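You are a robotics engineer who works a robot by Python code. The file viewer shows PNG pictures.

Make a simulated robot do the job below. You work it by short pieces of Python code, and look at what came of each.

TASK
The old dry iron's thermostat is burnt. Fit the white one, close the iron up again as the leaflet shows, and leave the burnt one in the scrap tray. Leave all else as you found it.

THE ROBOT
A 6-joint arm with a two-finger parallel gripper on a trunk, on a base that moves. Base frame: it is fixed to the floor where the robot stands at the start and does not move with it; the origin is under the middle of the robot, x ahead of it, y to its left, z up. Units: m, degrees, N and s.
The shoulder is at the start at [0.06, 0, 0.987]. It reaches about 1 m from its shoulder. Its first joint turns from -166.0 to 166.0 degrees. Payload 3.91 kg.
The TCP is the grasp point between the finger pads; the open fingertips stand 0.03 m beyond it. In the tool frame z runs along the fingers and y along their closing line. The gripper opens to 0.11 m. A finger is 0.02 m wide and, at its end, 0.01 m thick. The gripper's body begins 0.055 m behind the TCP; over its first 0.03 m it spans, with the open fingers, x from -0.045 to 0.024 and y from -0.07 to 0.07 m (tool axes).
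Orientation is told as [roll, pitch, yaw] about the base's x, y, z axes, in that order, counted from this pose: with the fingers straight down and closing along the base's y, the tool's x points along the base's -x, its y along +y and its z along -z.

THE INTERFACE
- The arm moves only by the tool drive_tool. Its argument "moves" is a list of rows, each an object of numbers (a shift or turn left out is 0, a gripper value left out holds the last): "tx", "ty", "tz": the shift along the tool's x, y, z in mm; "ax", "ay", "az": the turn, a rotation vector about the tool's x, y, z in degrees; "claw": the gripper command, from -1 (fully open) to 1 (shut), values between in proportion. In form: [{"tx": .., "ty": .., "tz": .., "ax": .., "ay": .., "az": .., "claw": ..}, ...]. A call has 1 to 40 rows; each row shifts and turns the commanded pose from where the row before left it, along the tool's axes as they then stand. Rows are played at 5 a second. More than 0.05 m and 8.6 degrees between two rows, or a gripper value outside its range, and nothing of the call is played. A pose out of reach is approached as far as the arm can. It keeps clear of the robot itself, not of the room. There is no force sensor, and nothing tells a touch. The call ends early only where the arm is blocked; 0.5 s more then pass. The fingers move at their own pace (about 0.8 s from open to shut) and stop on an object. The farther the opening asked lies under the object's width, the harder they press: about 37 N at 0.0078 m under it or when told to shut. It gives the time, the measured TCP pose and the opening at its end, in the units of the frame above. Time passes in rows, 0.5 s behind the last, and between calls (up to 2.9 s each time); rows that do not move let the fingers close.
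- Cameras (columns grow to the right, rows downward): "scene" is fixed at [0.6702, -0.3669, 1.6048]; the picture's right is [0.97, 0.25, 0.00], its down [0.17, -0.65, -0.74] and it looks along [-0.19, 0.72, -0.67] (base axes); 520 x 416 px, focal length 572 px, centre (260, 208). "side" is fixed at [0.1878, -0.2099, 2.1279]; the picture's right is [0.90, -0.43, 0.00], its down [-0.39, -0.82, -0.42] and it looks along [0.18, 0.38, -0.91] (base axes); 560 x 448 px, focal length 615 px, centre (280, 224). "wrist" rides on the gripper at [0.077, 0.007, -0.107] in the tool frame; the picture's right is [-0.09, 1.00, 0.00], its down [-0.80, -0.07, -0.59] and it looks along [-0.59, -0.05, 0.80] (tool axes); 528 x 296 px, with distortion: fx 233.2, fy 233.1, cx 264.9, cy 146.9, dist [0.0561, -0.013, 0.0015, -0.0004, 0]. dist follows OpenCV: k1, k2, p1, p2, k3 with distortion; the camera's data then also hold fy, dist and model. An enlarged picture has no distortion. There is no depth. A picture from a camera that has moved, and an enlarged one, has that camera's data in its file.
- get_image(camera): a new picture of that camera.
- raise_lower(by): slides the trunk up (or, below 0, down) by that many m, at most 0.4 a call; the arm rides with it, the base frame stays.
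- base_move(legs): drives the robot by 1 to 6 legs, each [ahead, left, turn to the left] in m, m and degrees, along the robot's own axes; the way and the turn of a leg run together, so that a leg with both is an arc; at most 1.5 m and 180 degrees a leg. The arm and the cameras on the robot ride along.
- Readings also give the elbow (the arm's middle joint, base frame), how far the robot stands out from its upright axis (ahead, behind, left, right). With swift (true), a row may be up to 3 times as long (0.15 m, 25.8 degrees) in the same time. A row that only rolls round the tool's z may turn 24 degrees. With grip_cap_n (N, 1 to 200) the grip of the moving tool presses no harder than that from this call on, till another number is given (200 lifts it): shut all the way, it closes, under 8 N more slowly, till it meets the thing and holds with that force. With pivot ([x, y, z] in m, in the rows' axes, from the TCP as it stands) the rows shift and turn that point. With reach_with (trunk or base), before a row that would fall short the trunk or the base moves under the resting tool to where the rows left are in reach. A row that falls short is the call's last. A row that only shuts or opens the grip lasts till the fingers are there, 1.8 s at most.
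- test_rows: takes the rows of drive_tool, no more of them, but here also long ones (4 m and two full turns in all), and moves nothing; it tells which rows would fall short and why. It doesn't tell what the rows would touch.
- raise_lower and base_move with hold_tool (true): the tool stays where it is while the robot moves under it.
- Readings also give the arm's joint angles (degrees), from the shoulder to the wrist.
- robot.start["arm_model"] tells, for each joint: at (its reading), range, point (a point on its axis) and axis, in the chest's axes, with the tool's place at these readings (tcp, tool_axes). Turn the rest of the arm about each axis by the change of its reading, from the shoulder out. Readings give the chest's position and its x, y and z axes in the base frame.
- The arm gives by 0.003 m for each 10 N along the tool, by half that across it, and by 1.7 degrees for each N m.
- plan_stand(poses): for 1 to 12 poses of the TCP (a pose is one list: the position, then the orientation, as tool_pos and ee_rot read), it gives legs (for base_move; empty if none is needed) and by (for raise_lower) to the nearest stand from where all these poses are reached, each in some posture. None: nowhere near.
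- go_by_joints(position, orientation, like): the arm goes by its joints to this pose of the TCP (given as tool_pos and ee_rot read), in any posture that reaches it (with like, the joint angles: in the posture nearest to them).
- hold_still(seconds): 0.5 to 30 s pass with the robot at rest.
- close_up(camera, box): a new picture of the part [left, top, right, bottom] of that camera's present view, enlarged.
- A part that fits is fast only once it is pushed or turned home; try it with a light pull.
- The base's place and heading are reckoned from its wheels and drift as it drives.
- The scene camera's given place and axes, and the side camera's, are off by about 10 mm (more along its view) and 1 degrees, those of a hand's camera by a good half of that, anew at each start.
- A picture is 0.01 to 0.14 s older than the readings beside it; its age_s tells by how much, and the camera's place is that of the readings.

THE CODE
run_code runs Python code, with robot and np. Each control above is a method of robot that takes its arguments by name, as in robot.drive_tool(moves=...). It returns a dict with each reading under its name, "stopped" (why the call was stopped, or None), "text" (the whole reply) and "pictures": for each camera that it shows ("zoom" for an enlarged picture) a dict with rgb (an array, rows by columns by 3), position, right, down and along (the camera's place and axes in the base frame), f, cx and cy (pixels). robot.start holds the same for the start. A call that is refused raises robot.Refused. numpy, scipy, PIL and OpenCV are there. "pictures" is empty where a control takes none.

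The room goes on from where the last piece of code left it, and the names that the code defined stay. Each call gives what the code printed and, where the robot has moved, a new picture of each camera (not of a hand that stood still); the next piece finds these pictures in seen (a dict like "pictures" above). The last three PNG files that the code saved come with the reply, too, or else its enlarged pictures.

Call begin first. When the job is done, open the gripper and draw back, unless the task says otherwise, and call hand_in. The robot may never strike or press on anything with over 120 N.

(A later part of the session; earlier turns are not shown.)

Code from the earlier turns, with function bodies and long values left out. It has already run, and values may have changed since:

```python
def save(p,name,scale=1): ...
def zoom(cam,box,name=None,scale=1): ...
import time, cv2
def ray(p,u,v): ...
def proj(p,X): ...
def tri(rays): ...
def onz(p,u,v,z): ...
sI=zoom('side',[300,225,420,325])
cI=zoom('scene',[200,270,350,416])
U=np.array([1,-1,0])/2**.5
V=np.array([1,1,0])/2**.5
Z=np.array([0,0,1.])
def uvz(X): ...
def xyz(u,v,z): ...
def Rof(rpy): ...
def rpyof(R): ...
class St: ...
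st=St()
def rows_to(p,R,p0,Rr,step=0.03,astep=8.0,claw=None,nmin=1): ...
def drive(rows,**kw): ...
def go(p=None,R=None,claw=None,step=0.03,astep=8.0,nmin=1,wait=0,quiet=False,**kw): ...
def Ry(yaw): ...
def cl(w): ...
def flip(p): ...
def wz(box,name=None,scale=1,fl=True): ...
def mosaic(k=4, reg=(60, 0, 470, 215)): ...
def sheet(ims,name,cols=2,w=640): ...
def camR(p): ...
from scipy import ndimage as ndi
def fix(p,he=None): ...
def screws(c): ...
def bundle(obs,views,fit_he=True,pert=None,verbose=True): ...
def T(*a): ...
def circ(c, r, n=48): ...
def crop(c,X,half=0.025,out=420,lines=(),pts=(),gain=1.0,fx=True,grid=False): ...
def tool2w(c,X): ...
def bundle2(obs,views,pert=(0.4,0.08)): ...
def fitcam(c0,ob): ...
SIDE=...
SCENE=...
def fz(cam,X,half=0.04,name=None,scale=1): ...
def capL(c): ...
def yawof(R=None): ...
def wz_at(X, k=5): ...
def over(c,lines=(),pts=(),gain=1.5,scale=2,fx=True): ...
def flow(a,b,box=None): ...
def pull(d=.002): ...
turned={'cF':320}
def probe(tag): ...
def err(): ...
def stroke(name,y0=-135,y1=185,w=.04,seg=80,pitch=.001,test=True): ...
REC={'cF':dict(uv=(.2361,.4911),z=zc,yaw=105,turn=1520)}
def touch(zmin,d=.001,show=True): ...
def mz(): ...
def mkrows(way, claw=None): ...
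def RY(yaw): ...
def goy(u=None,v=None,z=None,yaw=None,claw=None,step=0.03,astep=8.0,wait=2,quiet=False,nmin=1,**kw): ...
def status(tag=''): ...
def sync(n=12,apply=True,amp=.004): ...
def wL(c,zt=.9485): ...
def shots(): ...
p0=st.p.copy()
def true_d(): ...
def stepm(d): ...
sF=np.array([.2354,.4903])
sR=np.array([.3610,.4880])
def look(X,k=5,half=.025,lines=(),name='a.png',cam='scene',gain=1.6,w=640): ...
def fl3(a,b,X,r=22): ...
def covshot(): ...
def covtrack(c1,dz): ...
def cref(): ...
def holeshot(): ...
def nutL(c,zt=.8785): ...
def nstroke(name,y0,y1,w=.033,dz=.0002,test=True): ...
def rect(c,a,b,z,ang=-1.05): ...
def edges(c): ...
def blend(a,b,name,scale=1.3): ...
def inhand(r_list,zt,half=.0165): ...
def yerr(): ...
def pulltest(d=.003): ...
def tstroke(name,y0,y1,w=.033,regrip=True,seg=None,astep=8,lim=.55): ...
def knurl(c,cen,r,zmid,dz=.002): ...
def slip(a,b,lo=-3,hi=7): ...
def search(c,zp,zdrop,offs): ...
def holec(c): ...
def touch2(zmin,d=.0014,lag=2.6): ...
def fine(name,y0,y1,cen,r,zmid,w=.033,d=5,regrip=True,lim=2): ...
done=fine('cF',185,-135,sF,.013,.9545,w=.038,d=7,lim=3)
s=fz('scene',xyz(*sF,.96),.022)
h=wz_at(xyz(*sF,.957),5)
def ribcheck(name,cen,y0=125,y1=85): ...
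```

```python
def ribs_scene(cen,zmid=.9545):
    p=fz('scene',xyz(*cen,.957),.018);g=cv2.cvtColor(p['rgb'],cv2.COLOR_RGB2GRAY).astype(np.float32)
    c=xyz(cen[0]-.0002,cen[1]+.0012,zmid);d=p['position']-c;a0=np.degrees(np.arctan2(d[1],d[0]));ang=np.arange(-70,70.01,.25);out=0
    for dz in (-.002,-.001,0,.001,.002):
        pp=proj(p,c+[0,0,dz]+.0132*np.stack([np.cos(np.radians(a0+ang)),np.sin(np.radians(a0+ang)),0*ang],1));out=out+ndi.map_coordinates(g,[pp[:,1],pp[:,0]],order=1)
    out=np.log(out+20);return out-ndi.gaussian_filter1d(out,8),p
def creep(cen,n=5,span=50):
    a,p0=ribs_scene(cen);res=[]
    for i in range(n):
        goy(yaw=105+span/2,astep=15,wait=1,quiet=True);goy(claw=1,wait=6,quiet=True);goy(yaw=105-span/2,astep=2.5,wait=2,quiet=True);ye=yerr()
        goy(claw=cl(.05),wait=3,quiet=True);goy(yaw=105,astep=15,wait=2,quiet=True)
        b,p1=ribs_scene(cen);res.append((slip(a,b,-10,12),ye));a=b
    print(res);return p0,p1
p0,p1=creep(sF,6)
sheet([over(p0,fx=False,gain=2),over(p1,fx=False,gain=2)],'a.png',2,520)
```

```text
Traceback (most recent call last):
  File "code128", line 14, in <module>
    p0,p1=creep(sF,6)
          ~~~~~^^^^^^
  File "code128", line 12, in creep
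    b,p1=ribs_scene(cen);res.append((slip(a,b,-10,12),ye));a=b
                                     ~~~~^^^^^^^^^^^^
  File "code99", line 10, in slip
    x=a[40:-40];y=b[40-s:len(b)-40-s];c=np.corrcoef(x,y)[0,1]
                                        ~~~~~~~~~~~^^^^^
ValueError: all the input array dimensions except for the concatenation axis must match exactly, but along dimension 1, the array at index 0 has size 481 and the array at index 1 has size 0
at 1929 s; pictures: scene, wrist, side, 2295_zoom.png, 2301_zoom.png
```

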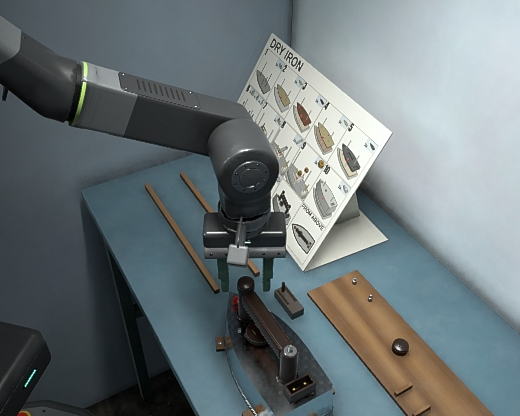

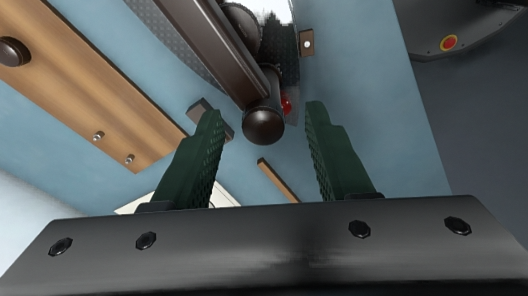

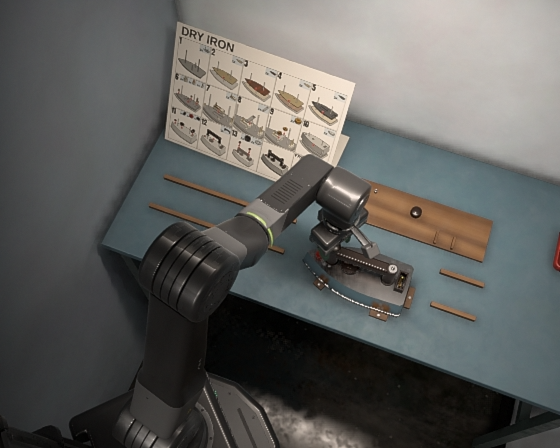

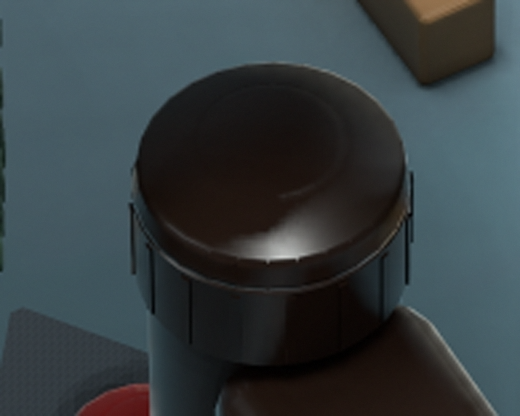

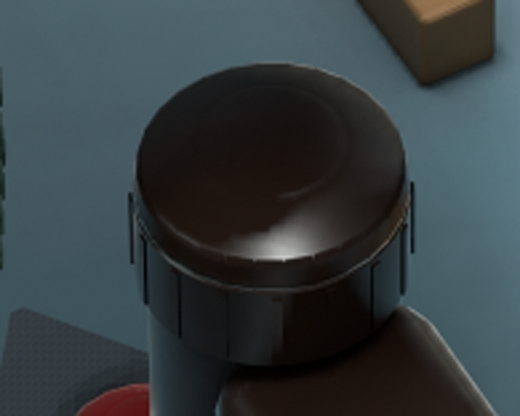

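```python
def creep(cen,n=5,span=50,astep=2.5):
    a,p0=ribs_scene(cen);res=[]
    for i in range(n):
        goy(yaw=105+span/2,astep=15,wait=1,quiet=True);goy(claw=1,wait=6,quiet=True);goy(yaw=105-span/2,astep=astep,wait=2,quiet=True);ye=yerr()
        goy(claw=cl(.05),wait=3,quiet=True);goy(yaw=105,astep=15,wait=2,quiet=True)
        b,p1=ribs_scene(cen);res.append((slip(a,b,-5,9.75),ye));a=b
    print(res);return p0,p1
p0,p1=creep(sF,6)
sheet([over(p0,fx=False,gain=2),over(p1,fx=False,gain=2)],'a.png',2,520)
```

```text
[((7.25, 0.79), 0.5), ((5.0, 0.85), 0.6), ((4.5, 0.73), 0.6), ((4.25, 0.82), 0.4), ((4.25, 0.79), 0.7), ((4.75, 0.77), 0.6)]
at 1988 s; pictures: scene, wrist, side, a.png
```

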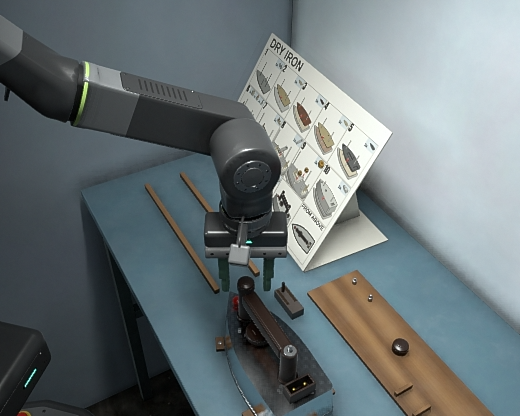

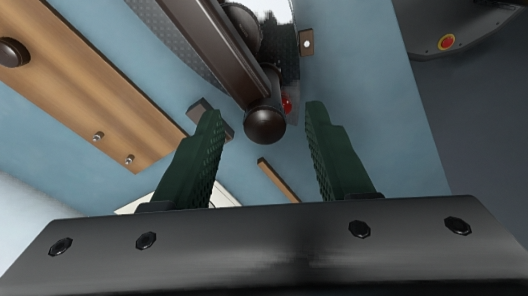

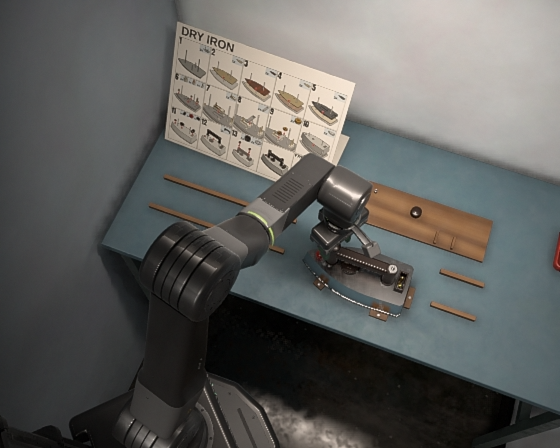

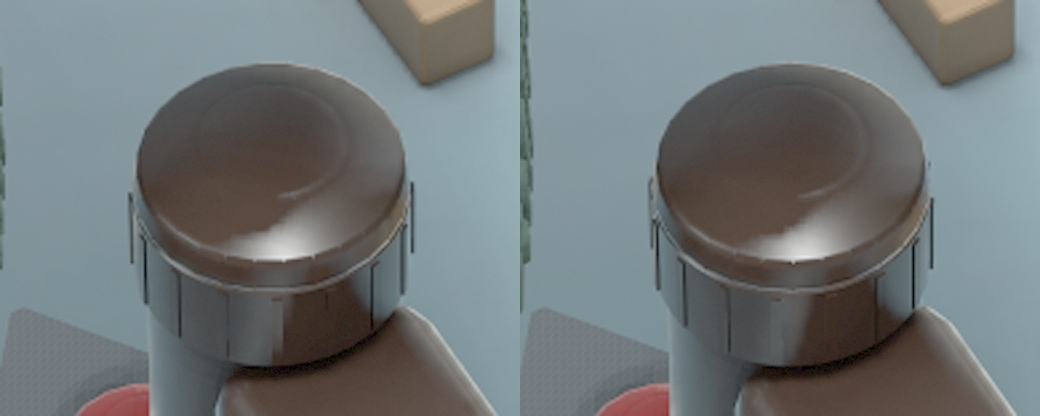

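```python
print('cap top',flow(p0,p1,(170,50,370,110)),'bar',flow(p0,p1,(380,290,480,400)),'cover tip',flow(p0,p1,(4,295,90,360)),'rail',flow(p0,p1,(390,20,510,100)))
print('px/mm in z',(proj(p0,xyz(*sF,.96))-proj(p0,xyz(*sF,.961))))
goy(z=1.0,step=.006,quiet=True);goy(.29,.40,1.06,45,claw=-1,wait=3,quiet=True)
goy(.45,.33,1.10,45,wait=3,quiet=True)
cN=zoom('scene',[200,270,350,416])
print('cap F top',flow(cI,cN,(148,12,205,40)),'front foot',flow(cI,cN,(146,115,175,156)),'tip',flow(cI,cN,(120,55,150,80)),'shroud',flow(cI,cN,(275,320,325,390)),'screw',flow(cI,cN,(88,188,118,235)))
sheet([over(crop(dict(cI,**SCENE),xyz(*sF,.95),half=.028,out=560,fx=False),gain=1.9,scale=1,fx=False),over(crop(dict(cN,**SCENE),xyz(*sF,.95),half=.028,out=560,fx=False),gain=1.9,scale=1,fx=False)],'a.png',2,560)
```

```text
cap top (-0.2, 0.25, 1.0) bar (0.14, 0.63, 0.99) cover tip (0.45, -0.32, 0.99) rail (0.05, 0.16, 1.0)
px/mm in z [-0.0477  7.2347]
cap F top (210.25, 30.62, 0.68) front foot (116.55, 176.1, 0.8) tip (128.53, -9.07, 0.73) shroud (-0.1, -2.07, 0.97) screw (164.45, -169.07, 0.59)
at 1995 s; pictures: scene, wrist, side, a.png
```

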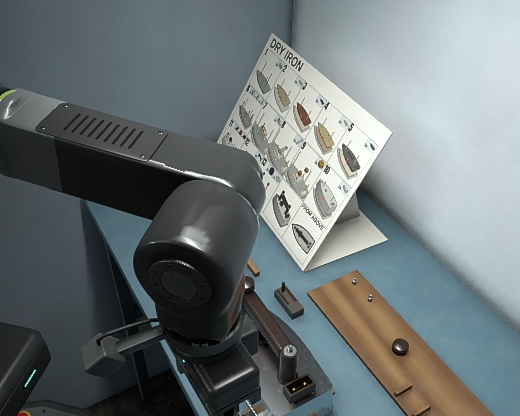

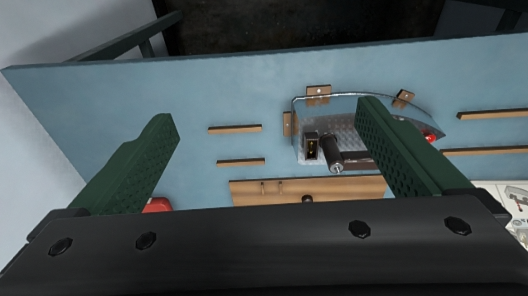

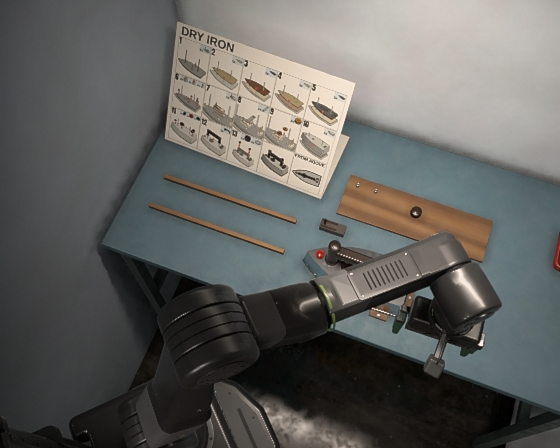

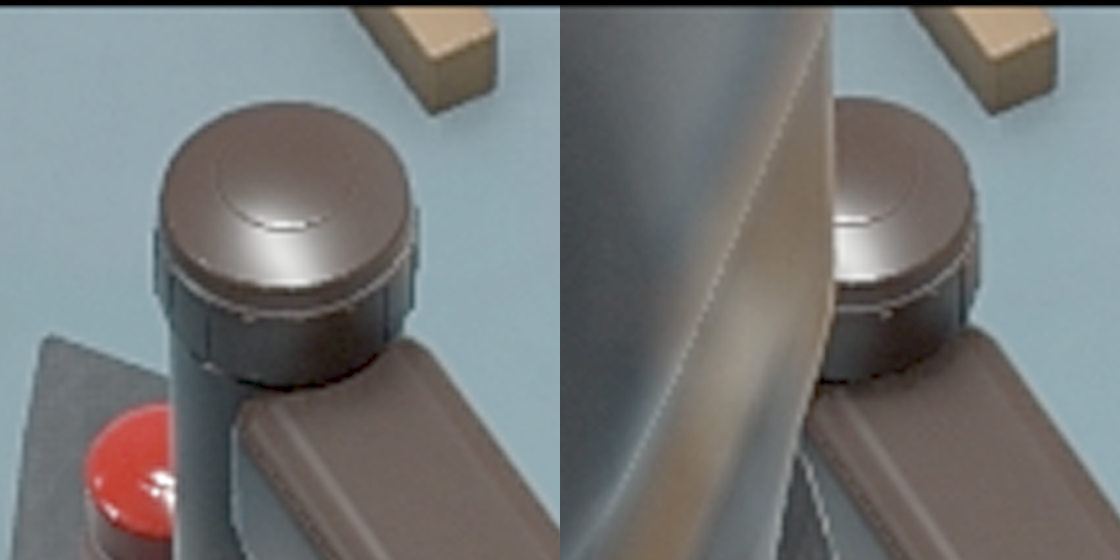

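```python
c=uvz(np.array([.44,-.238,1.10]));goy(c[0],c[1],1.10,0,wait=3,quiet=True)
cN=zoom('scene',[200,270,350,416]);sN=zoom('side',[300,225,420,325])
def flw(a,b,box,m=8):
    x0,y0,x1,y1=box;bb=dict(rgb=b['rgb'][max(0,y0-m):y1+m,max(0,x0-m):x1+m]);aa=dict(rgb=a['rgb'][max(0,y0-m):y1+m,max(0,x0-m):x1+m])
    ox,oy=x0-max(0,x0-m),y0-max(0,y0-m);return flow(aa,bb,(ox,oy,ox+x1-x0,oy+y1-y0))
for n,b in [('cap F top',(148,12,205,40)),('front foot',(146,115,175,156)),('tip',(120,55,150,80)),('lens',(136,72,156,105)),('dial',(172,160,215,220)),('shroud',(275,320,325,390)),('pins',(305,318,352,348)),('screw',(88,188,118,235))]: print('scene',n,flw(cI,cN,b))
for n,b in [('cap F',(135,64,200,110)),('tip',(35,108,70,140)),('sole tip',(15,145,45,175)),('lens',(80,110,125,160)),('shroud',(425,250,500,312)),('pins',(450,228,482,280)),('sole rear',(430,390,470,420)),('screw',(80,250,112,280))]: print('side',n,flw(sI,sN,b))
blend(cI,cN,'a.png',2);blend(sI,sN,'b.png',2)
```

```text
scene cap F top (0.5, -0.74, 0.97)
scene front foot (1.06, -2.39, 0.97)
scene tip (1.04, -1.95, 1.0)
scene lens (0.99, -1.98, 0.99)
scene dial (0.76, -1.89, 0.95)
scene shroud (-0.1, -2.07, 0.97)
scene pins (-0.39, -1.79, 0.92)
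scene screw (0.01, -0.0, 0.99)
side cap F (-0.72, -1.5, 0.96)
side tip (-0.92, -2.81, 0.98)
side sole tip (-0.05, -1.29, 0.95)
side lens (-1.39, -2.82, 0.96)
side shroud (-1.69, -1.74, 0.95)
side pins (-1.9, -1.45, 0.89)
side sole rear (-1.28, -1.0, 0.62)
side screw (0.05, -0.08, 0.93)
at 1997 s; pictures: scene, wrist, side, a.png, b.png
```

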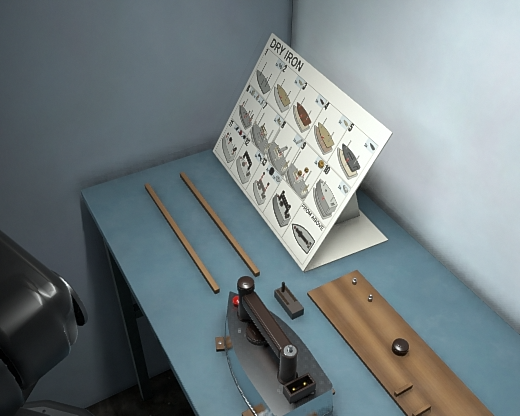

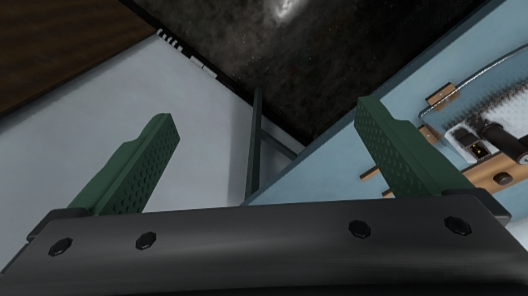

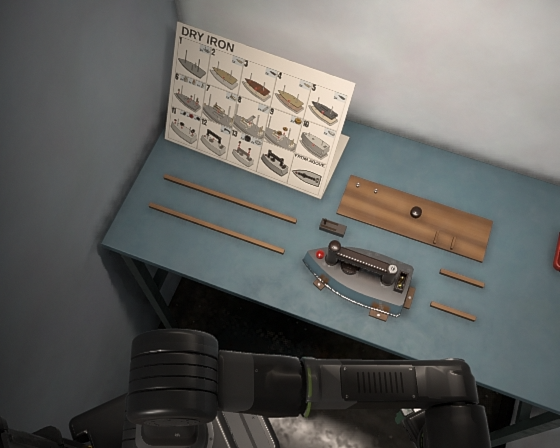

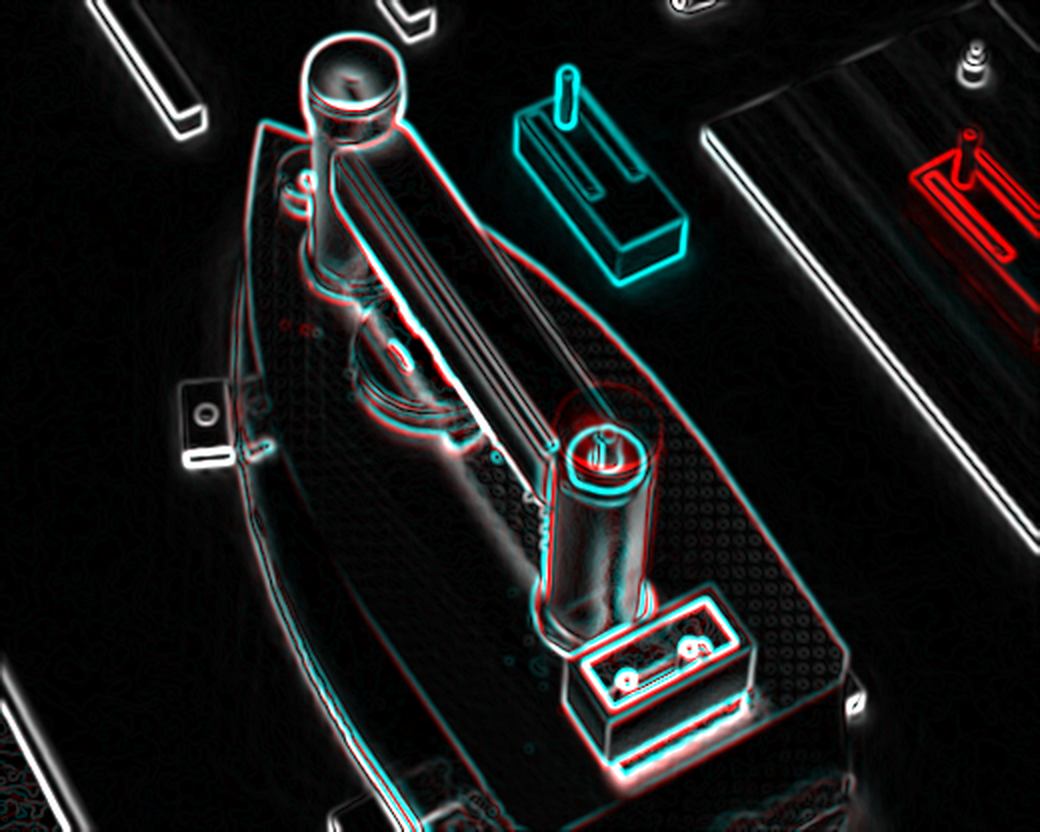

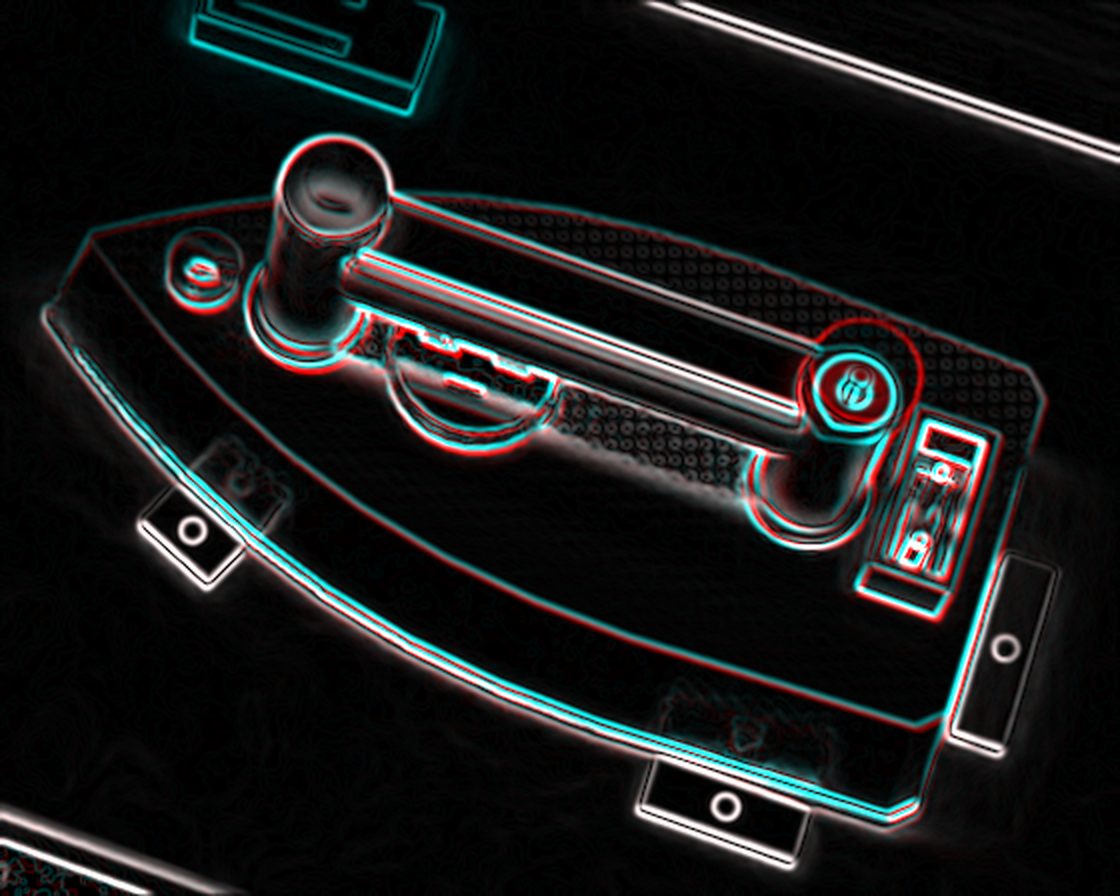

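```python
cIc=dict(cI,**SCENE);sIc=dict(sI,**SIDE)
def shift3(X,fc,fs):
    J=np.zeros((4,3))
    for i,e in enumerate((U,V,Z)):
        J[:2,i]=proj(cIc,X+e*.001)-proj(cIc,X);J[2:,i]=proj(sIc,X+e*.001)-proj(sIc,X)
    f=np.r_[fc,fs];d=np.linalg.lstsq(J,f,rcond=None)[0];return np.round(d,2),np.round(J@d-f,2)
print('capF',shift3(xyz(*sF,.963),(.5,-.74),(-.72,-1.5)))
print('tip',shift3(xyz(.181,.491,.885),(1.04,-1.95),(-.92,-2.81)))
print('lens',shift3(xyz(.209,.491,.895),(.99,-1.98),(-1.39,-2.82)))
print('shroud',shift3(xyz(.39,.475,.9),(-.1,-2.07),(-1.69,-1.74)))
print('pins',shift3(xyz(.39,.487,.9),(-.39,-1.79),(-1.9,-1.45)))
```

```text
capF (array([-0.53,  0.67, -0.26]), array([ 0.1 , -0.08, -0.03,  0.1 ]))
tip (array([-0.86,  1.16,  0.17]), array([ 0.03, -0.02, -0.01,  0.03]))
lens (array([-1.07,  1.23, -0.15]), array([ 0., -0., -0.,  0.]))
shroud (array([-0.95,  0.57, -0.01]), array([ 0., -0., -0.,  0.]))
pins (array([-1.  ,  0.47, -0.2 ]), array([ 0.02, -0.02, -0.01,  0.03]))
at 1997 s; pictures: none, as the robot has not moved
```

```python
BR=fz('scene',xyz(*sR,.96),.022)
u,v,z,y=REC['cR']['rest']
goy(.42,.50,1.06,45,claw=cl(.04),quiet=True)
goy(u,v,1.02,y,quiet=True)
goy(z=.885,step=.02,quiet=True);goy(u,v-.001,.8622,step=.005)
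goy(claw=1,wait=7,grip_cap_n=200)
goy(z=.885,step=.004)
ih=inhand([(.0068,0),(.013,-.0045),(.013,-.017)],.0162,half=.019)
sheet([ih,over(BR,fx=False,gain=1.6,scale=1)],'a.png',2,520)
```

```text
t 2006.4 aim [0.383  0.689  0.8622] 45 err [0.6 0.4 1.1] rot [0.2, -0.2, 45.3] open 0.0397
 t 2008.5 aim [0.383  0.689  0.8622] 45 err [0.4 0.6 1.6] rot [0.2, -0.1, 45.3] open 0.0243
 t 2010.2 aim [0.383 0.689 0.885] 45 err [-0.3  0.4  0.6] rot [0.2, -0.1, 45.3] open 0.0243
at 2010 s; pictures: scene, wrist, side, a.png
```

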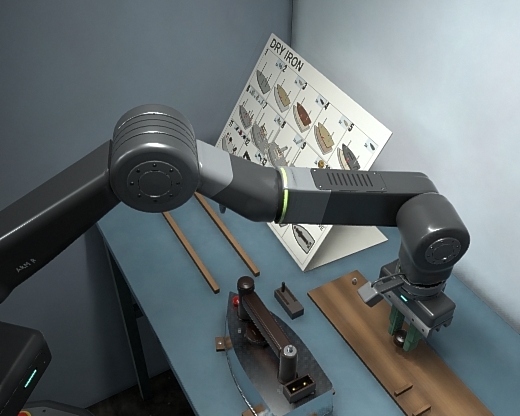

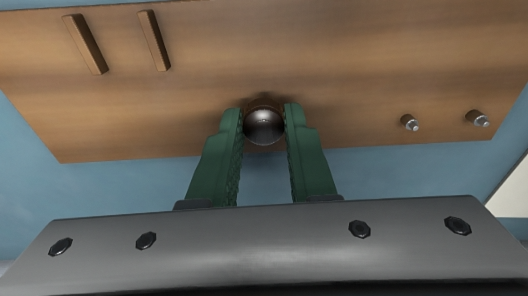

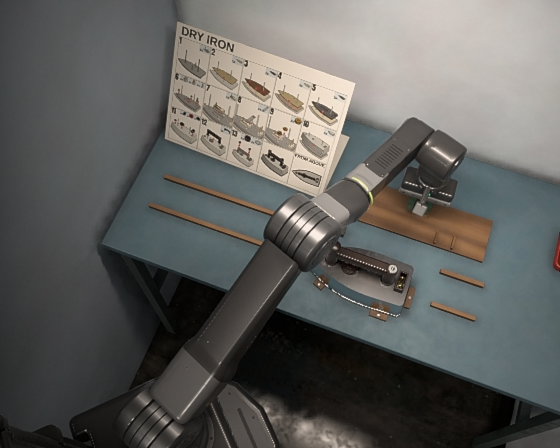

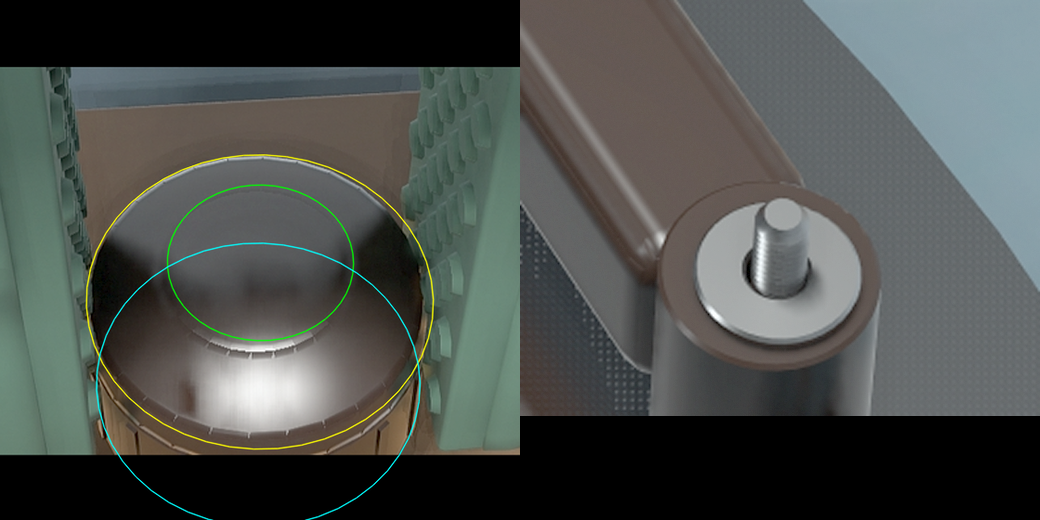

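```python
status()
print(turned, sR, sF)
```

```text
t 2010.2 aim [0.383 0.689 0.885] 45 err [-0.3  0.4  0.6] rot [0.2, -0.1, 45.3] open 0.0243
{'cF': 1637, 'cR': 1480, 'nF': 1640, 'nN': 1567} [0.361 0.488] [0.2354 0.4903]
at 2010 s; pictures: none, as the robot has not moved
```

```python
goy(z=1.02)
goy(.3604,.4884,1.02,185)
goy(z=.9935,step=.01,wait=3)
tip=onz(BR,263,213,.958);print(uvz(tip))
X=xyz(.3604,.4884,.96)
s=fz('scene',xyz(*sR,.96),.022)
h=wz_at(X,5)
print(proj(s,circ(uvz(tip+[0,0,.008]),.013)))
```

```text
t 2011.7 aim [0.383 0.689 1.02 ] 45 err [ 2.   1.5 -0.6] rot [0.2, -0.1, 45.3] open 0.0243
 t 2015.9 aim [0.3604 0.4884 1.02  ] 185 err [-2.6  0.6  0.6] rot [-0.2, 0.0, -175.1] open 0.0243
 t 2017.1 aim [0.3604 0.4884 0.9935] 185 err [-0.   1.1 -0. ] rot [-0.2, 0.0, -175.2] open 0.0243
[0.3606 0.4888 0.958 ]
[[336.3177 257.4846]
 [349.2893 249.8263]
 [360.8242 240.7617]
 [370.7247 230.4552]
 [378.8242 219.0917]
 [384.9892 206.8738]
 [389.1217 194.0174]
 [391.1603 180.7473]
 [391.0803 167.2936]
 [388.8938 153.887 ]
 [384.6484 140.7553]
 [378.4259 128.1192]
 [370.3405 116.1893]
 [360.5358 105.1624]
 [349.1826  95.2189]
 [336.4752  86.5204]
 [322.6286  79.2071]
 [307.8747  73.3963]
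 [292.4589  69.1808]
 [276.6362  66.6279]
 [260.6672  65.7781]
 [244.815   66.6454]
 [229.3405  69.2161]
 [214.4995  73.45  ]
 [200.5381  79.2799]
 [187.6895  86.6132]
 [176.1705  95.3324]
 [166.1775 105.2969]
 [157.8836 116.345 ]
 [151.4355 128.2956]
 [146.9503 140.951 ]
 [144.5137 154.1001]
 [144.1774 167.5211]
 [145.9578 180.9854]
 [149.8347 194.2614]
 [155.7515 207.1184]
 [163.615  219.331 ]
 [173.2965 230.683 ]
 [184.6339 240.9717]
 [197.4337 250.0123]
 [211.4747 257.6411]
 [226.5116 263.7192]
 [242.28   268.1357]
 [258.5009 270.8097]
 [274.8862 271.6922]
 [291.1447 270.7672]
 [306.9877 268.0521]
 [322.1344 263.5972]
 [336.3177 257.4846]]
at 2017 s; pictures: scene, wrist, side, 2362_zoom.png, 2363_zoom.png
```

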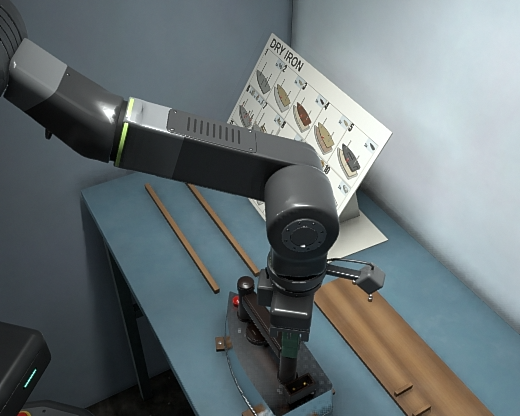

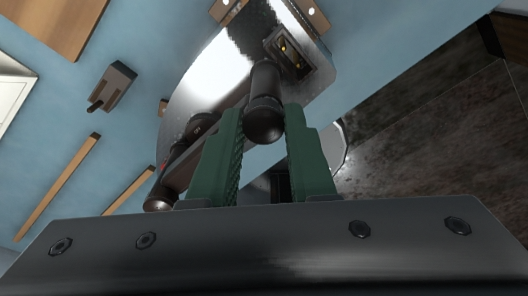

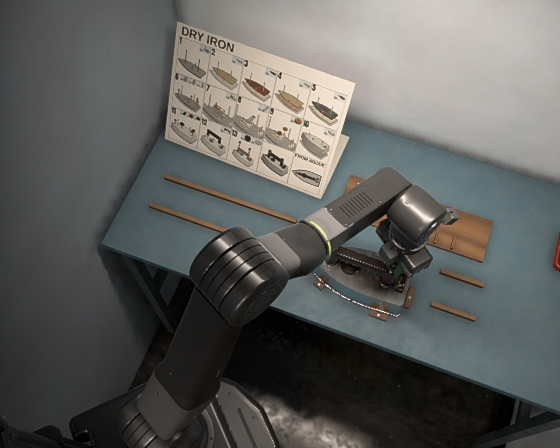

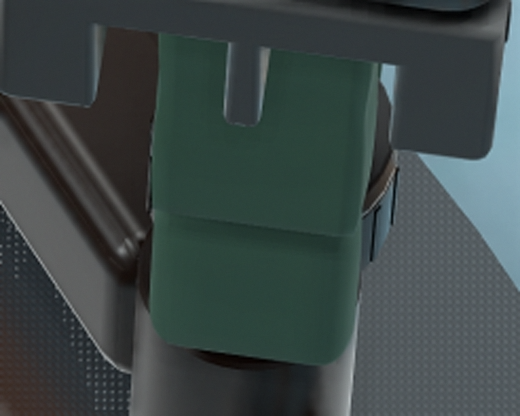

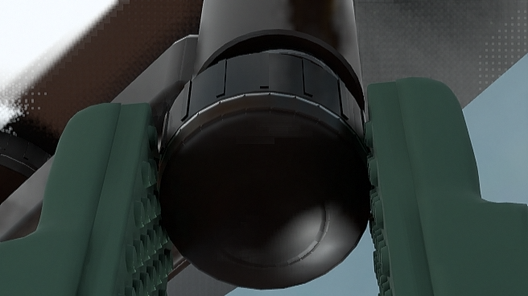

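```python
tu=uvz(tip)
so=over(s,[circ(uvz(tip+[0,0,.008]),.013),circ(uvz(tip+[0,0,.014]),.013),circ([tu[0],tu[1],.947],.0135)],[tip],fx=False,gain=1.8)
ho=over(h,[circ([tu[0],tu[1],.966],.013),circ([tu[0],tu[1],.947],.0135)],gain=1.8)
bo=over(BR,[circ([tu[0],tu[1],.947],.0135)],[tip],fx=False,gain=1.8)
sheet([so,bo,ho],'a.png',2,700)
```

```text
at 2017 s; pictures: a.png
```

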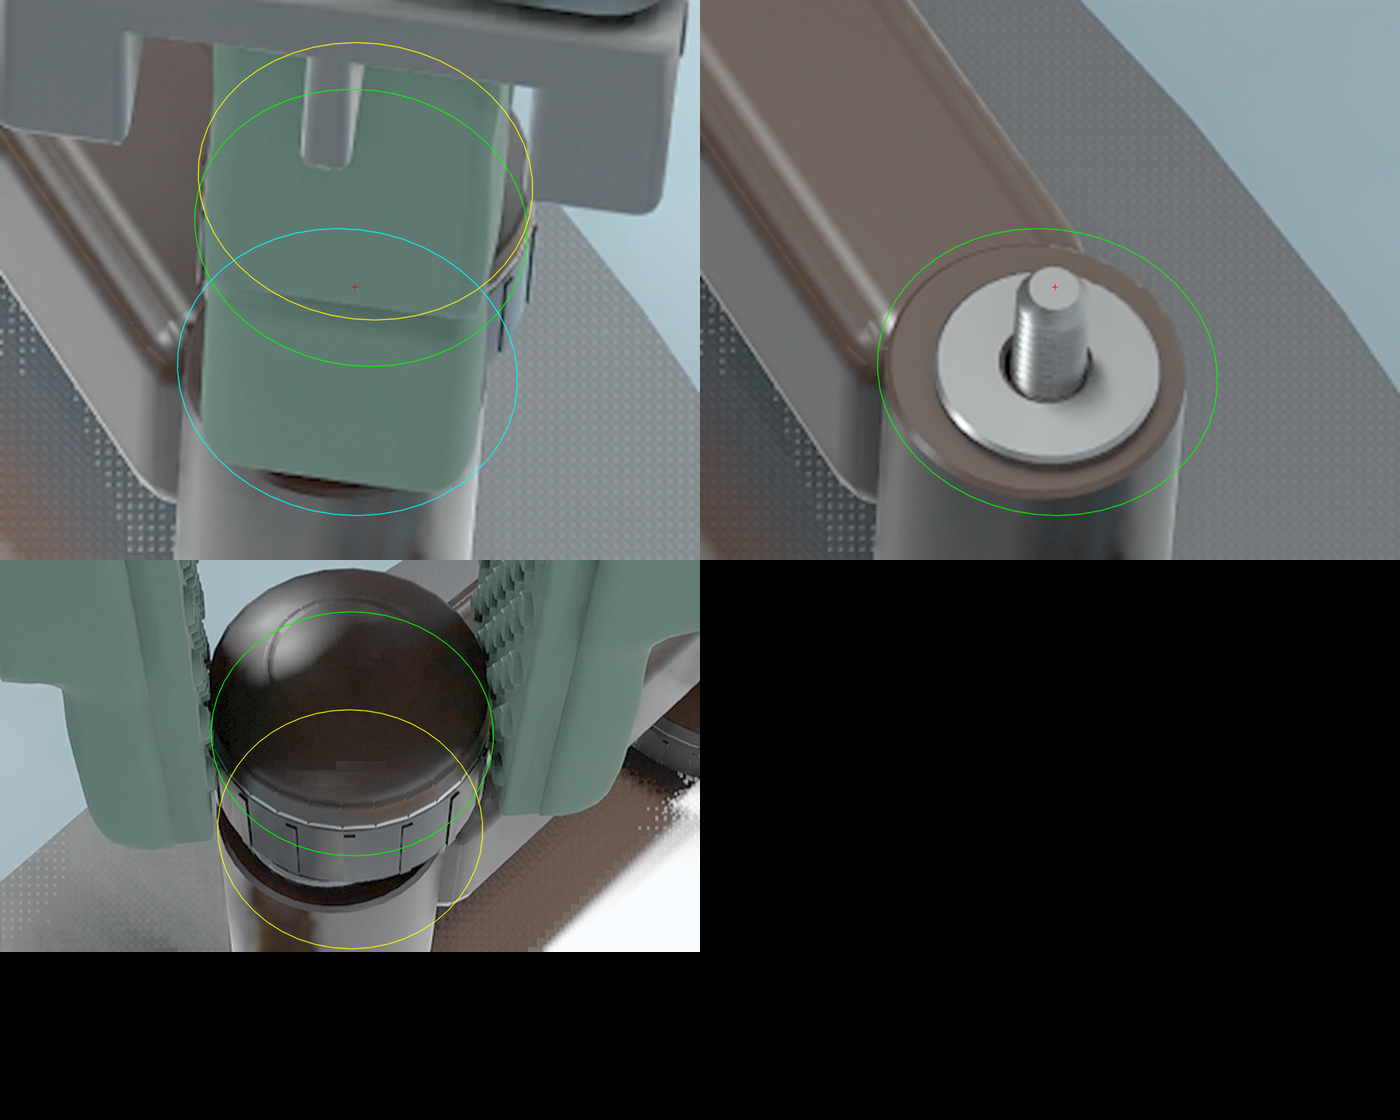

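```python
goy(.3607,.4874,.9935,wait=3)
s=fz('scene',xyz(*sR,.96),.022);h=wz_at(X,5)
touch2(.983);status()
s2=fz('scene',xyz(*sR,.96),.022);h2=wz_at(X,5)
L=[circ(uvz(tip+[0,0,.008]),.013),circ([tu[0],tu[1],.947],.012)]
sheet([over(s,L,[tip],fx=False,gain=1.8),over(s2,L,[tip],fx=False,gain=1.8),over(h,L,gain=1.8),over(h2,L,gain=1.8)],'a.png',2,640)
```

```text
t 2018.0 aim [0.3607 0.4874 0.9935] 185 err [1.5 1.4 1.3] rot [-0.2, 0.0, -175.2] open 0.0243
[(0.9921, 0.9922), (0.9907, 0.991), (0.9893, 0.9886), (0.9879, 0.9881), (0.9865, 0.9871), (0.9851, 0.9871), (0.9837, 0.987)]
 t 2022.9 aim [0.3607 0.4874 0.9837] 185 err [0.8 0.1 3.3] rot [-0.1, 0.0, -175.3] open 0.0243
at 2023 s; pictures: scene, wrist, side, a.png
```

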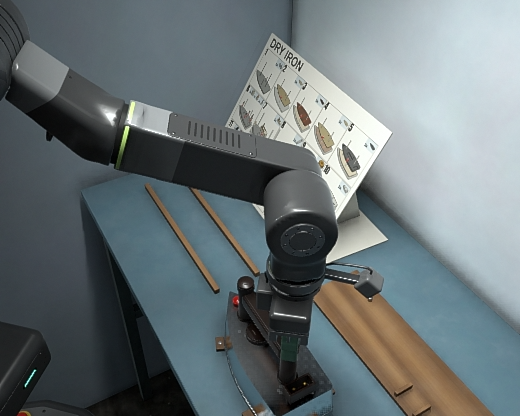

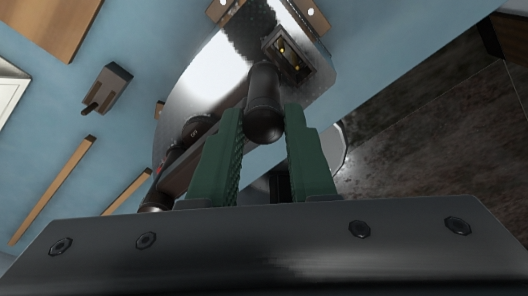

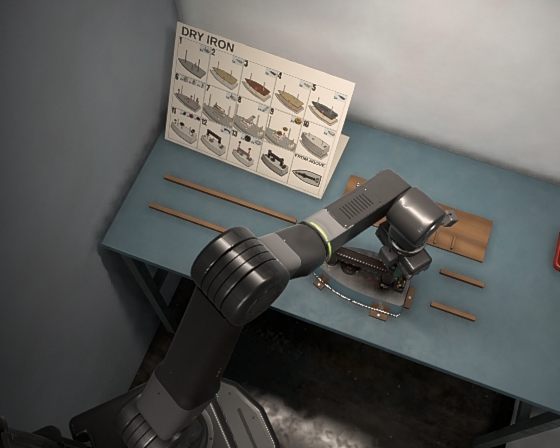

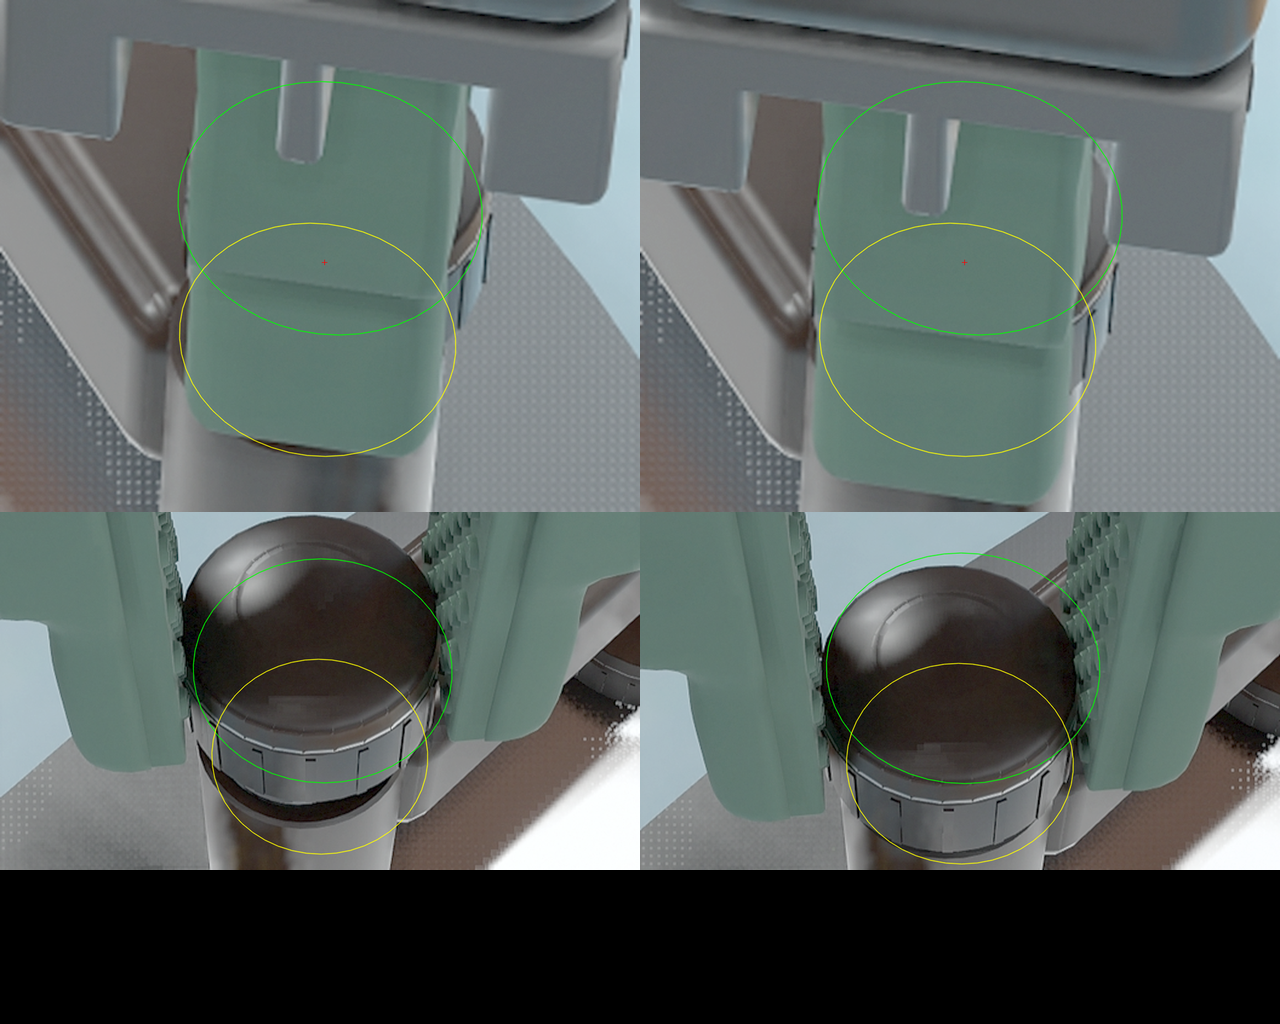

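```python
goy(z=.985,wait=1)
turned['cR']=0; tstroke('cR',185,25,regrip=False,astep=6)
print(pulltest(.0045));status()
h,s=look(X,5,.025)
```

```text
t 2023.4 aim [0.3607 0.4874 0.985 ] 185 err [0.8 0.1 2. ] rot [-0.2, 0.0, -175.3] open 0.0243
cR [(160, 0.2)] 0.0243 [0.8 0.1 1.6]
pull 0.0 0.0
0.0
 t 2031.3 aim [0.3607 0.4874 0.985 ] 25 err [0.8 0.  1.6] rot [0.3, 0.0, 25.2] open 0.0243
at 2031 s; pictures: scene, wrist, side, a.png
```

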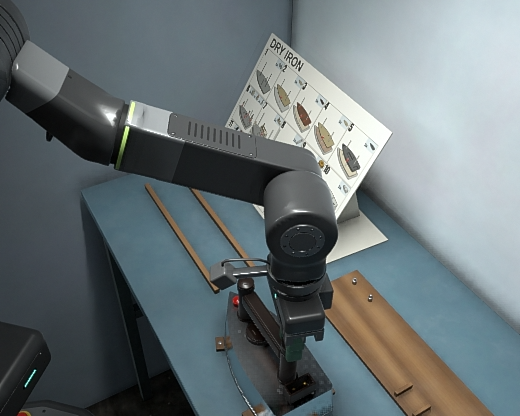

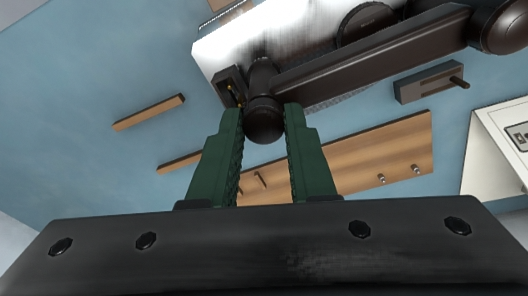

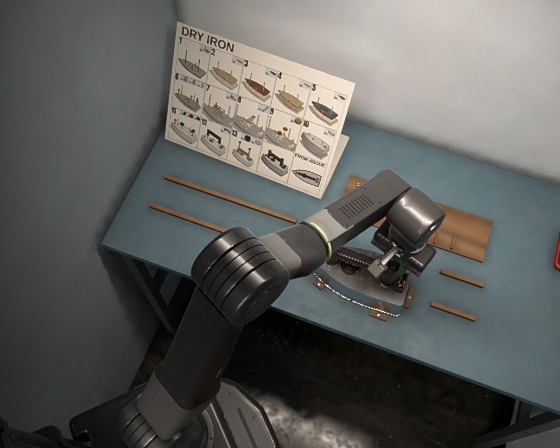

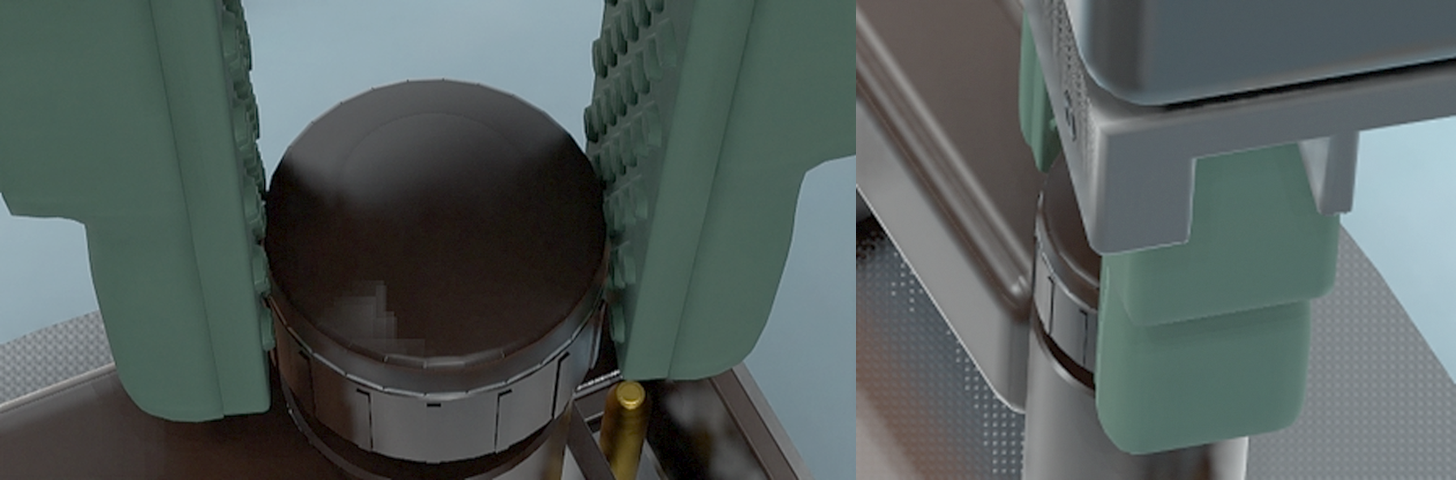

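```python
for z in (.984,.983,.9825):
    goy(claw=cl(.038),wait=3,quiet=True);goy(z=z,wait=1,quiet=True)
    if tstroke('cR',185,-135,w=.038,astep=10,lim=1.2): break
status()
h,s=look(X,5,.025)
```

```text
cR [(480, 0.1)] 0.0248 [-0.2 -0.4 -0.4]
cR [(800, 0.1)] 0.0246 [ 0.5 -0.8 -0.4]
cR [(1120, 0.1)] 0.0249 [ 0.5  0.5 -1.3]
 t 2078.2 aim [0.3607 0.4874 0.9825] -135 err [ 0.5  0.5 -1.3] rot [-0.1, 0.0, -134.9] open 0.0249
at 2078 s; pictures: scene, wrist, side, a.png
```

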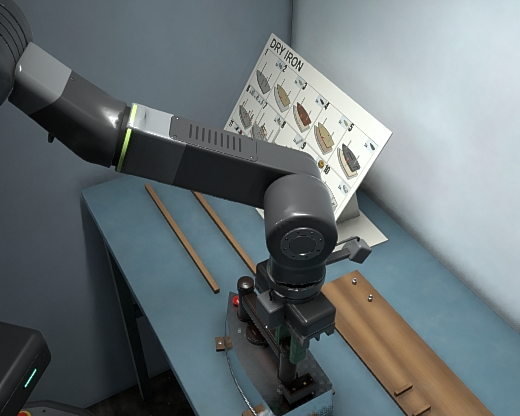

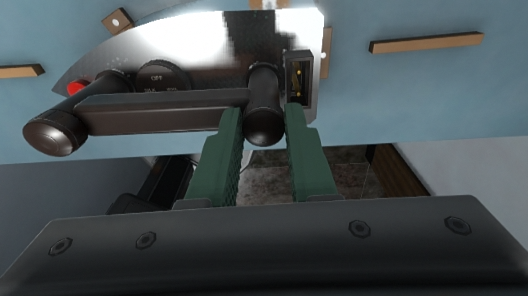

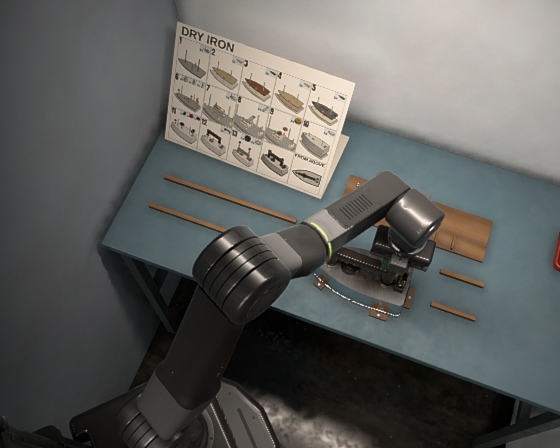

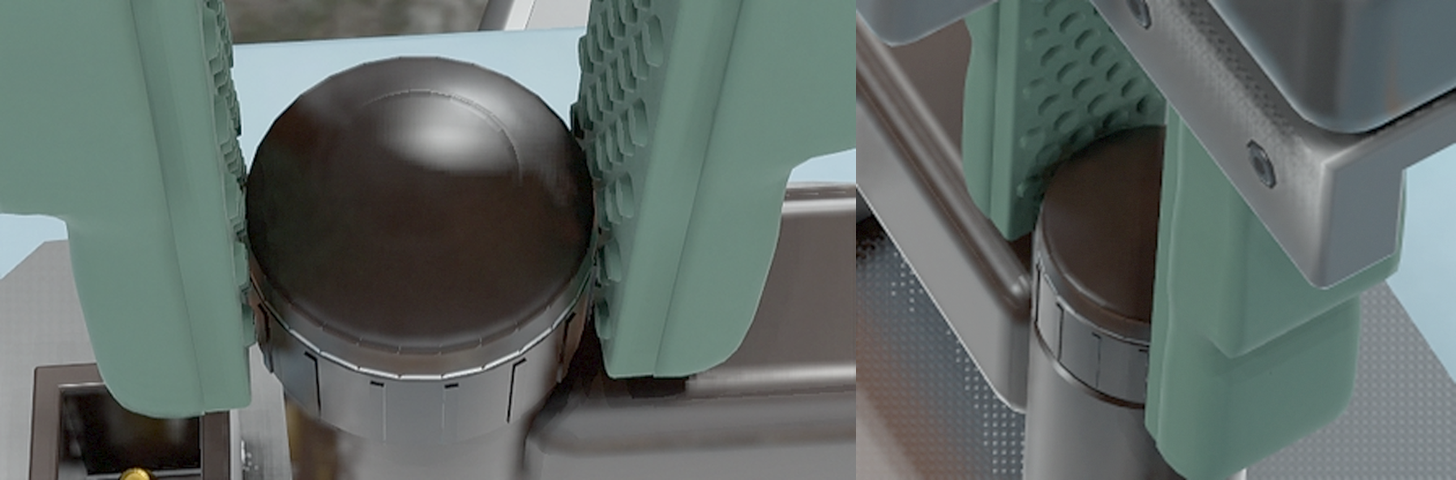

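```python
goy(claw=cl(.038),wait=3,quiet=True);goy(z=.982,wait=1,quiet=True)
tstroke('cR',185,-45,w=.038,astep=10,lim=1.2)
cen=np.array([.3607,.4876])
r=fine('cR',185,-135,cen,.013,.9545,w=.038,d=7,lim=3);print(r,turned);status()
h,s=look(X,5,.025)
```

```text
cR [(1350, 0.0)] 0.0247 [ 1.6 -0.3 -1.7]
[(1357, 0.3, -0.25), (1364, 0.3, -0.25)] ... [(1497, 0.4, 0.25), (1504, 0.7, 0.25), (1511, 0.6, 0.5), (1518, 0.4, 0.25), (1525, 0.6, 0.5), (1532, 0.7, 0.5), (1539, 0.5, 5.75), (1546, 0.2, 5.75), (1553, 0.6, 6.5)] unclear 0 0.0248
True {'cF': 1637, 'cR': 1553, 'nF': 1640, 'nN': 1567}
 t 2132.6 aim [0.3607 0.4874 0.982 ] -18 err [-0.3  0.  -1.1] rot [-0.2, 0.1, -17.4] open 0.0248
at 2133 s; pictures: scene, wrist, side, a.png
```

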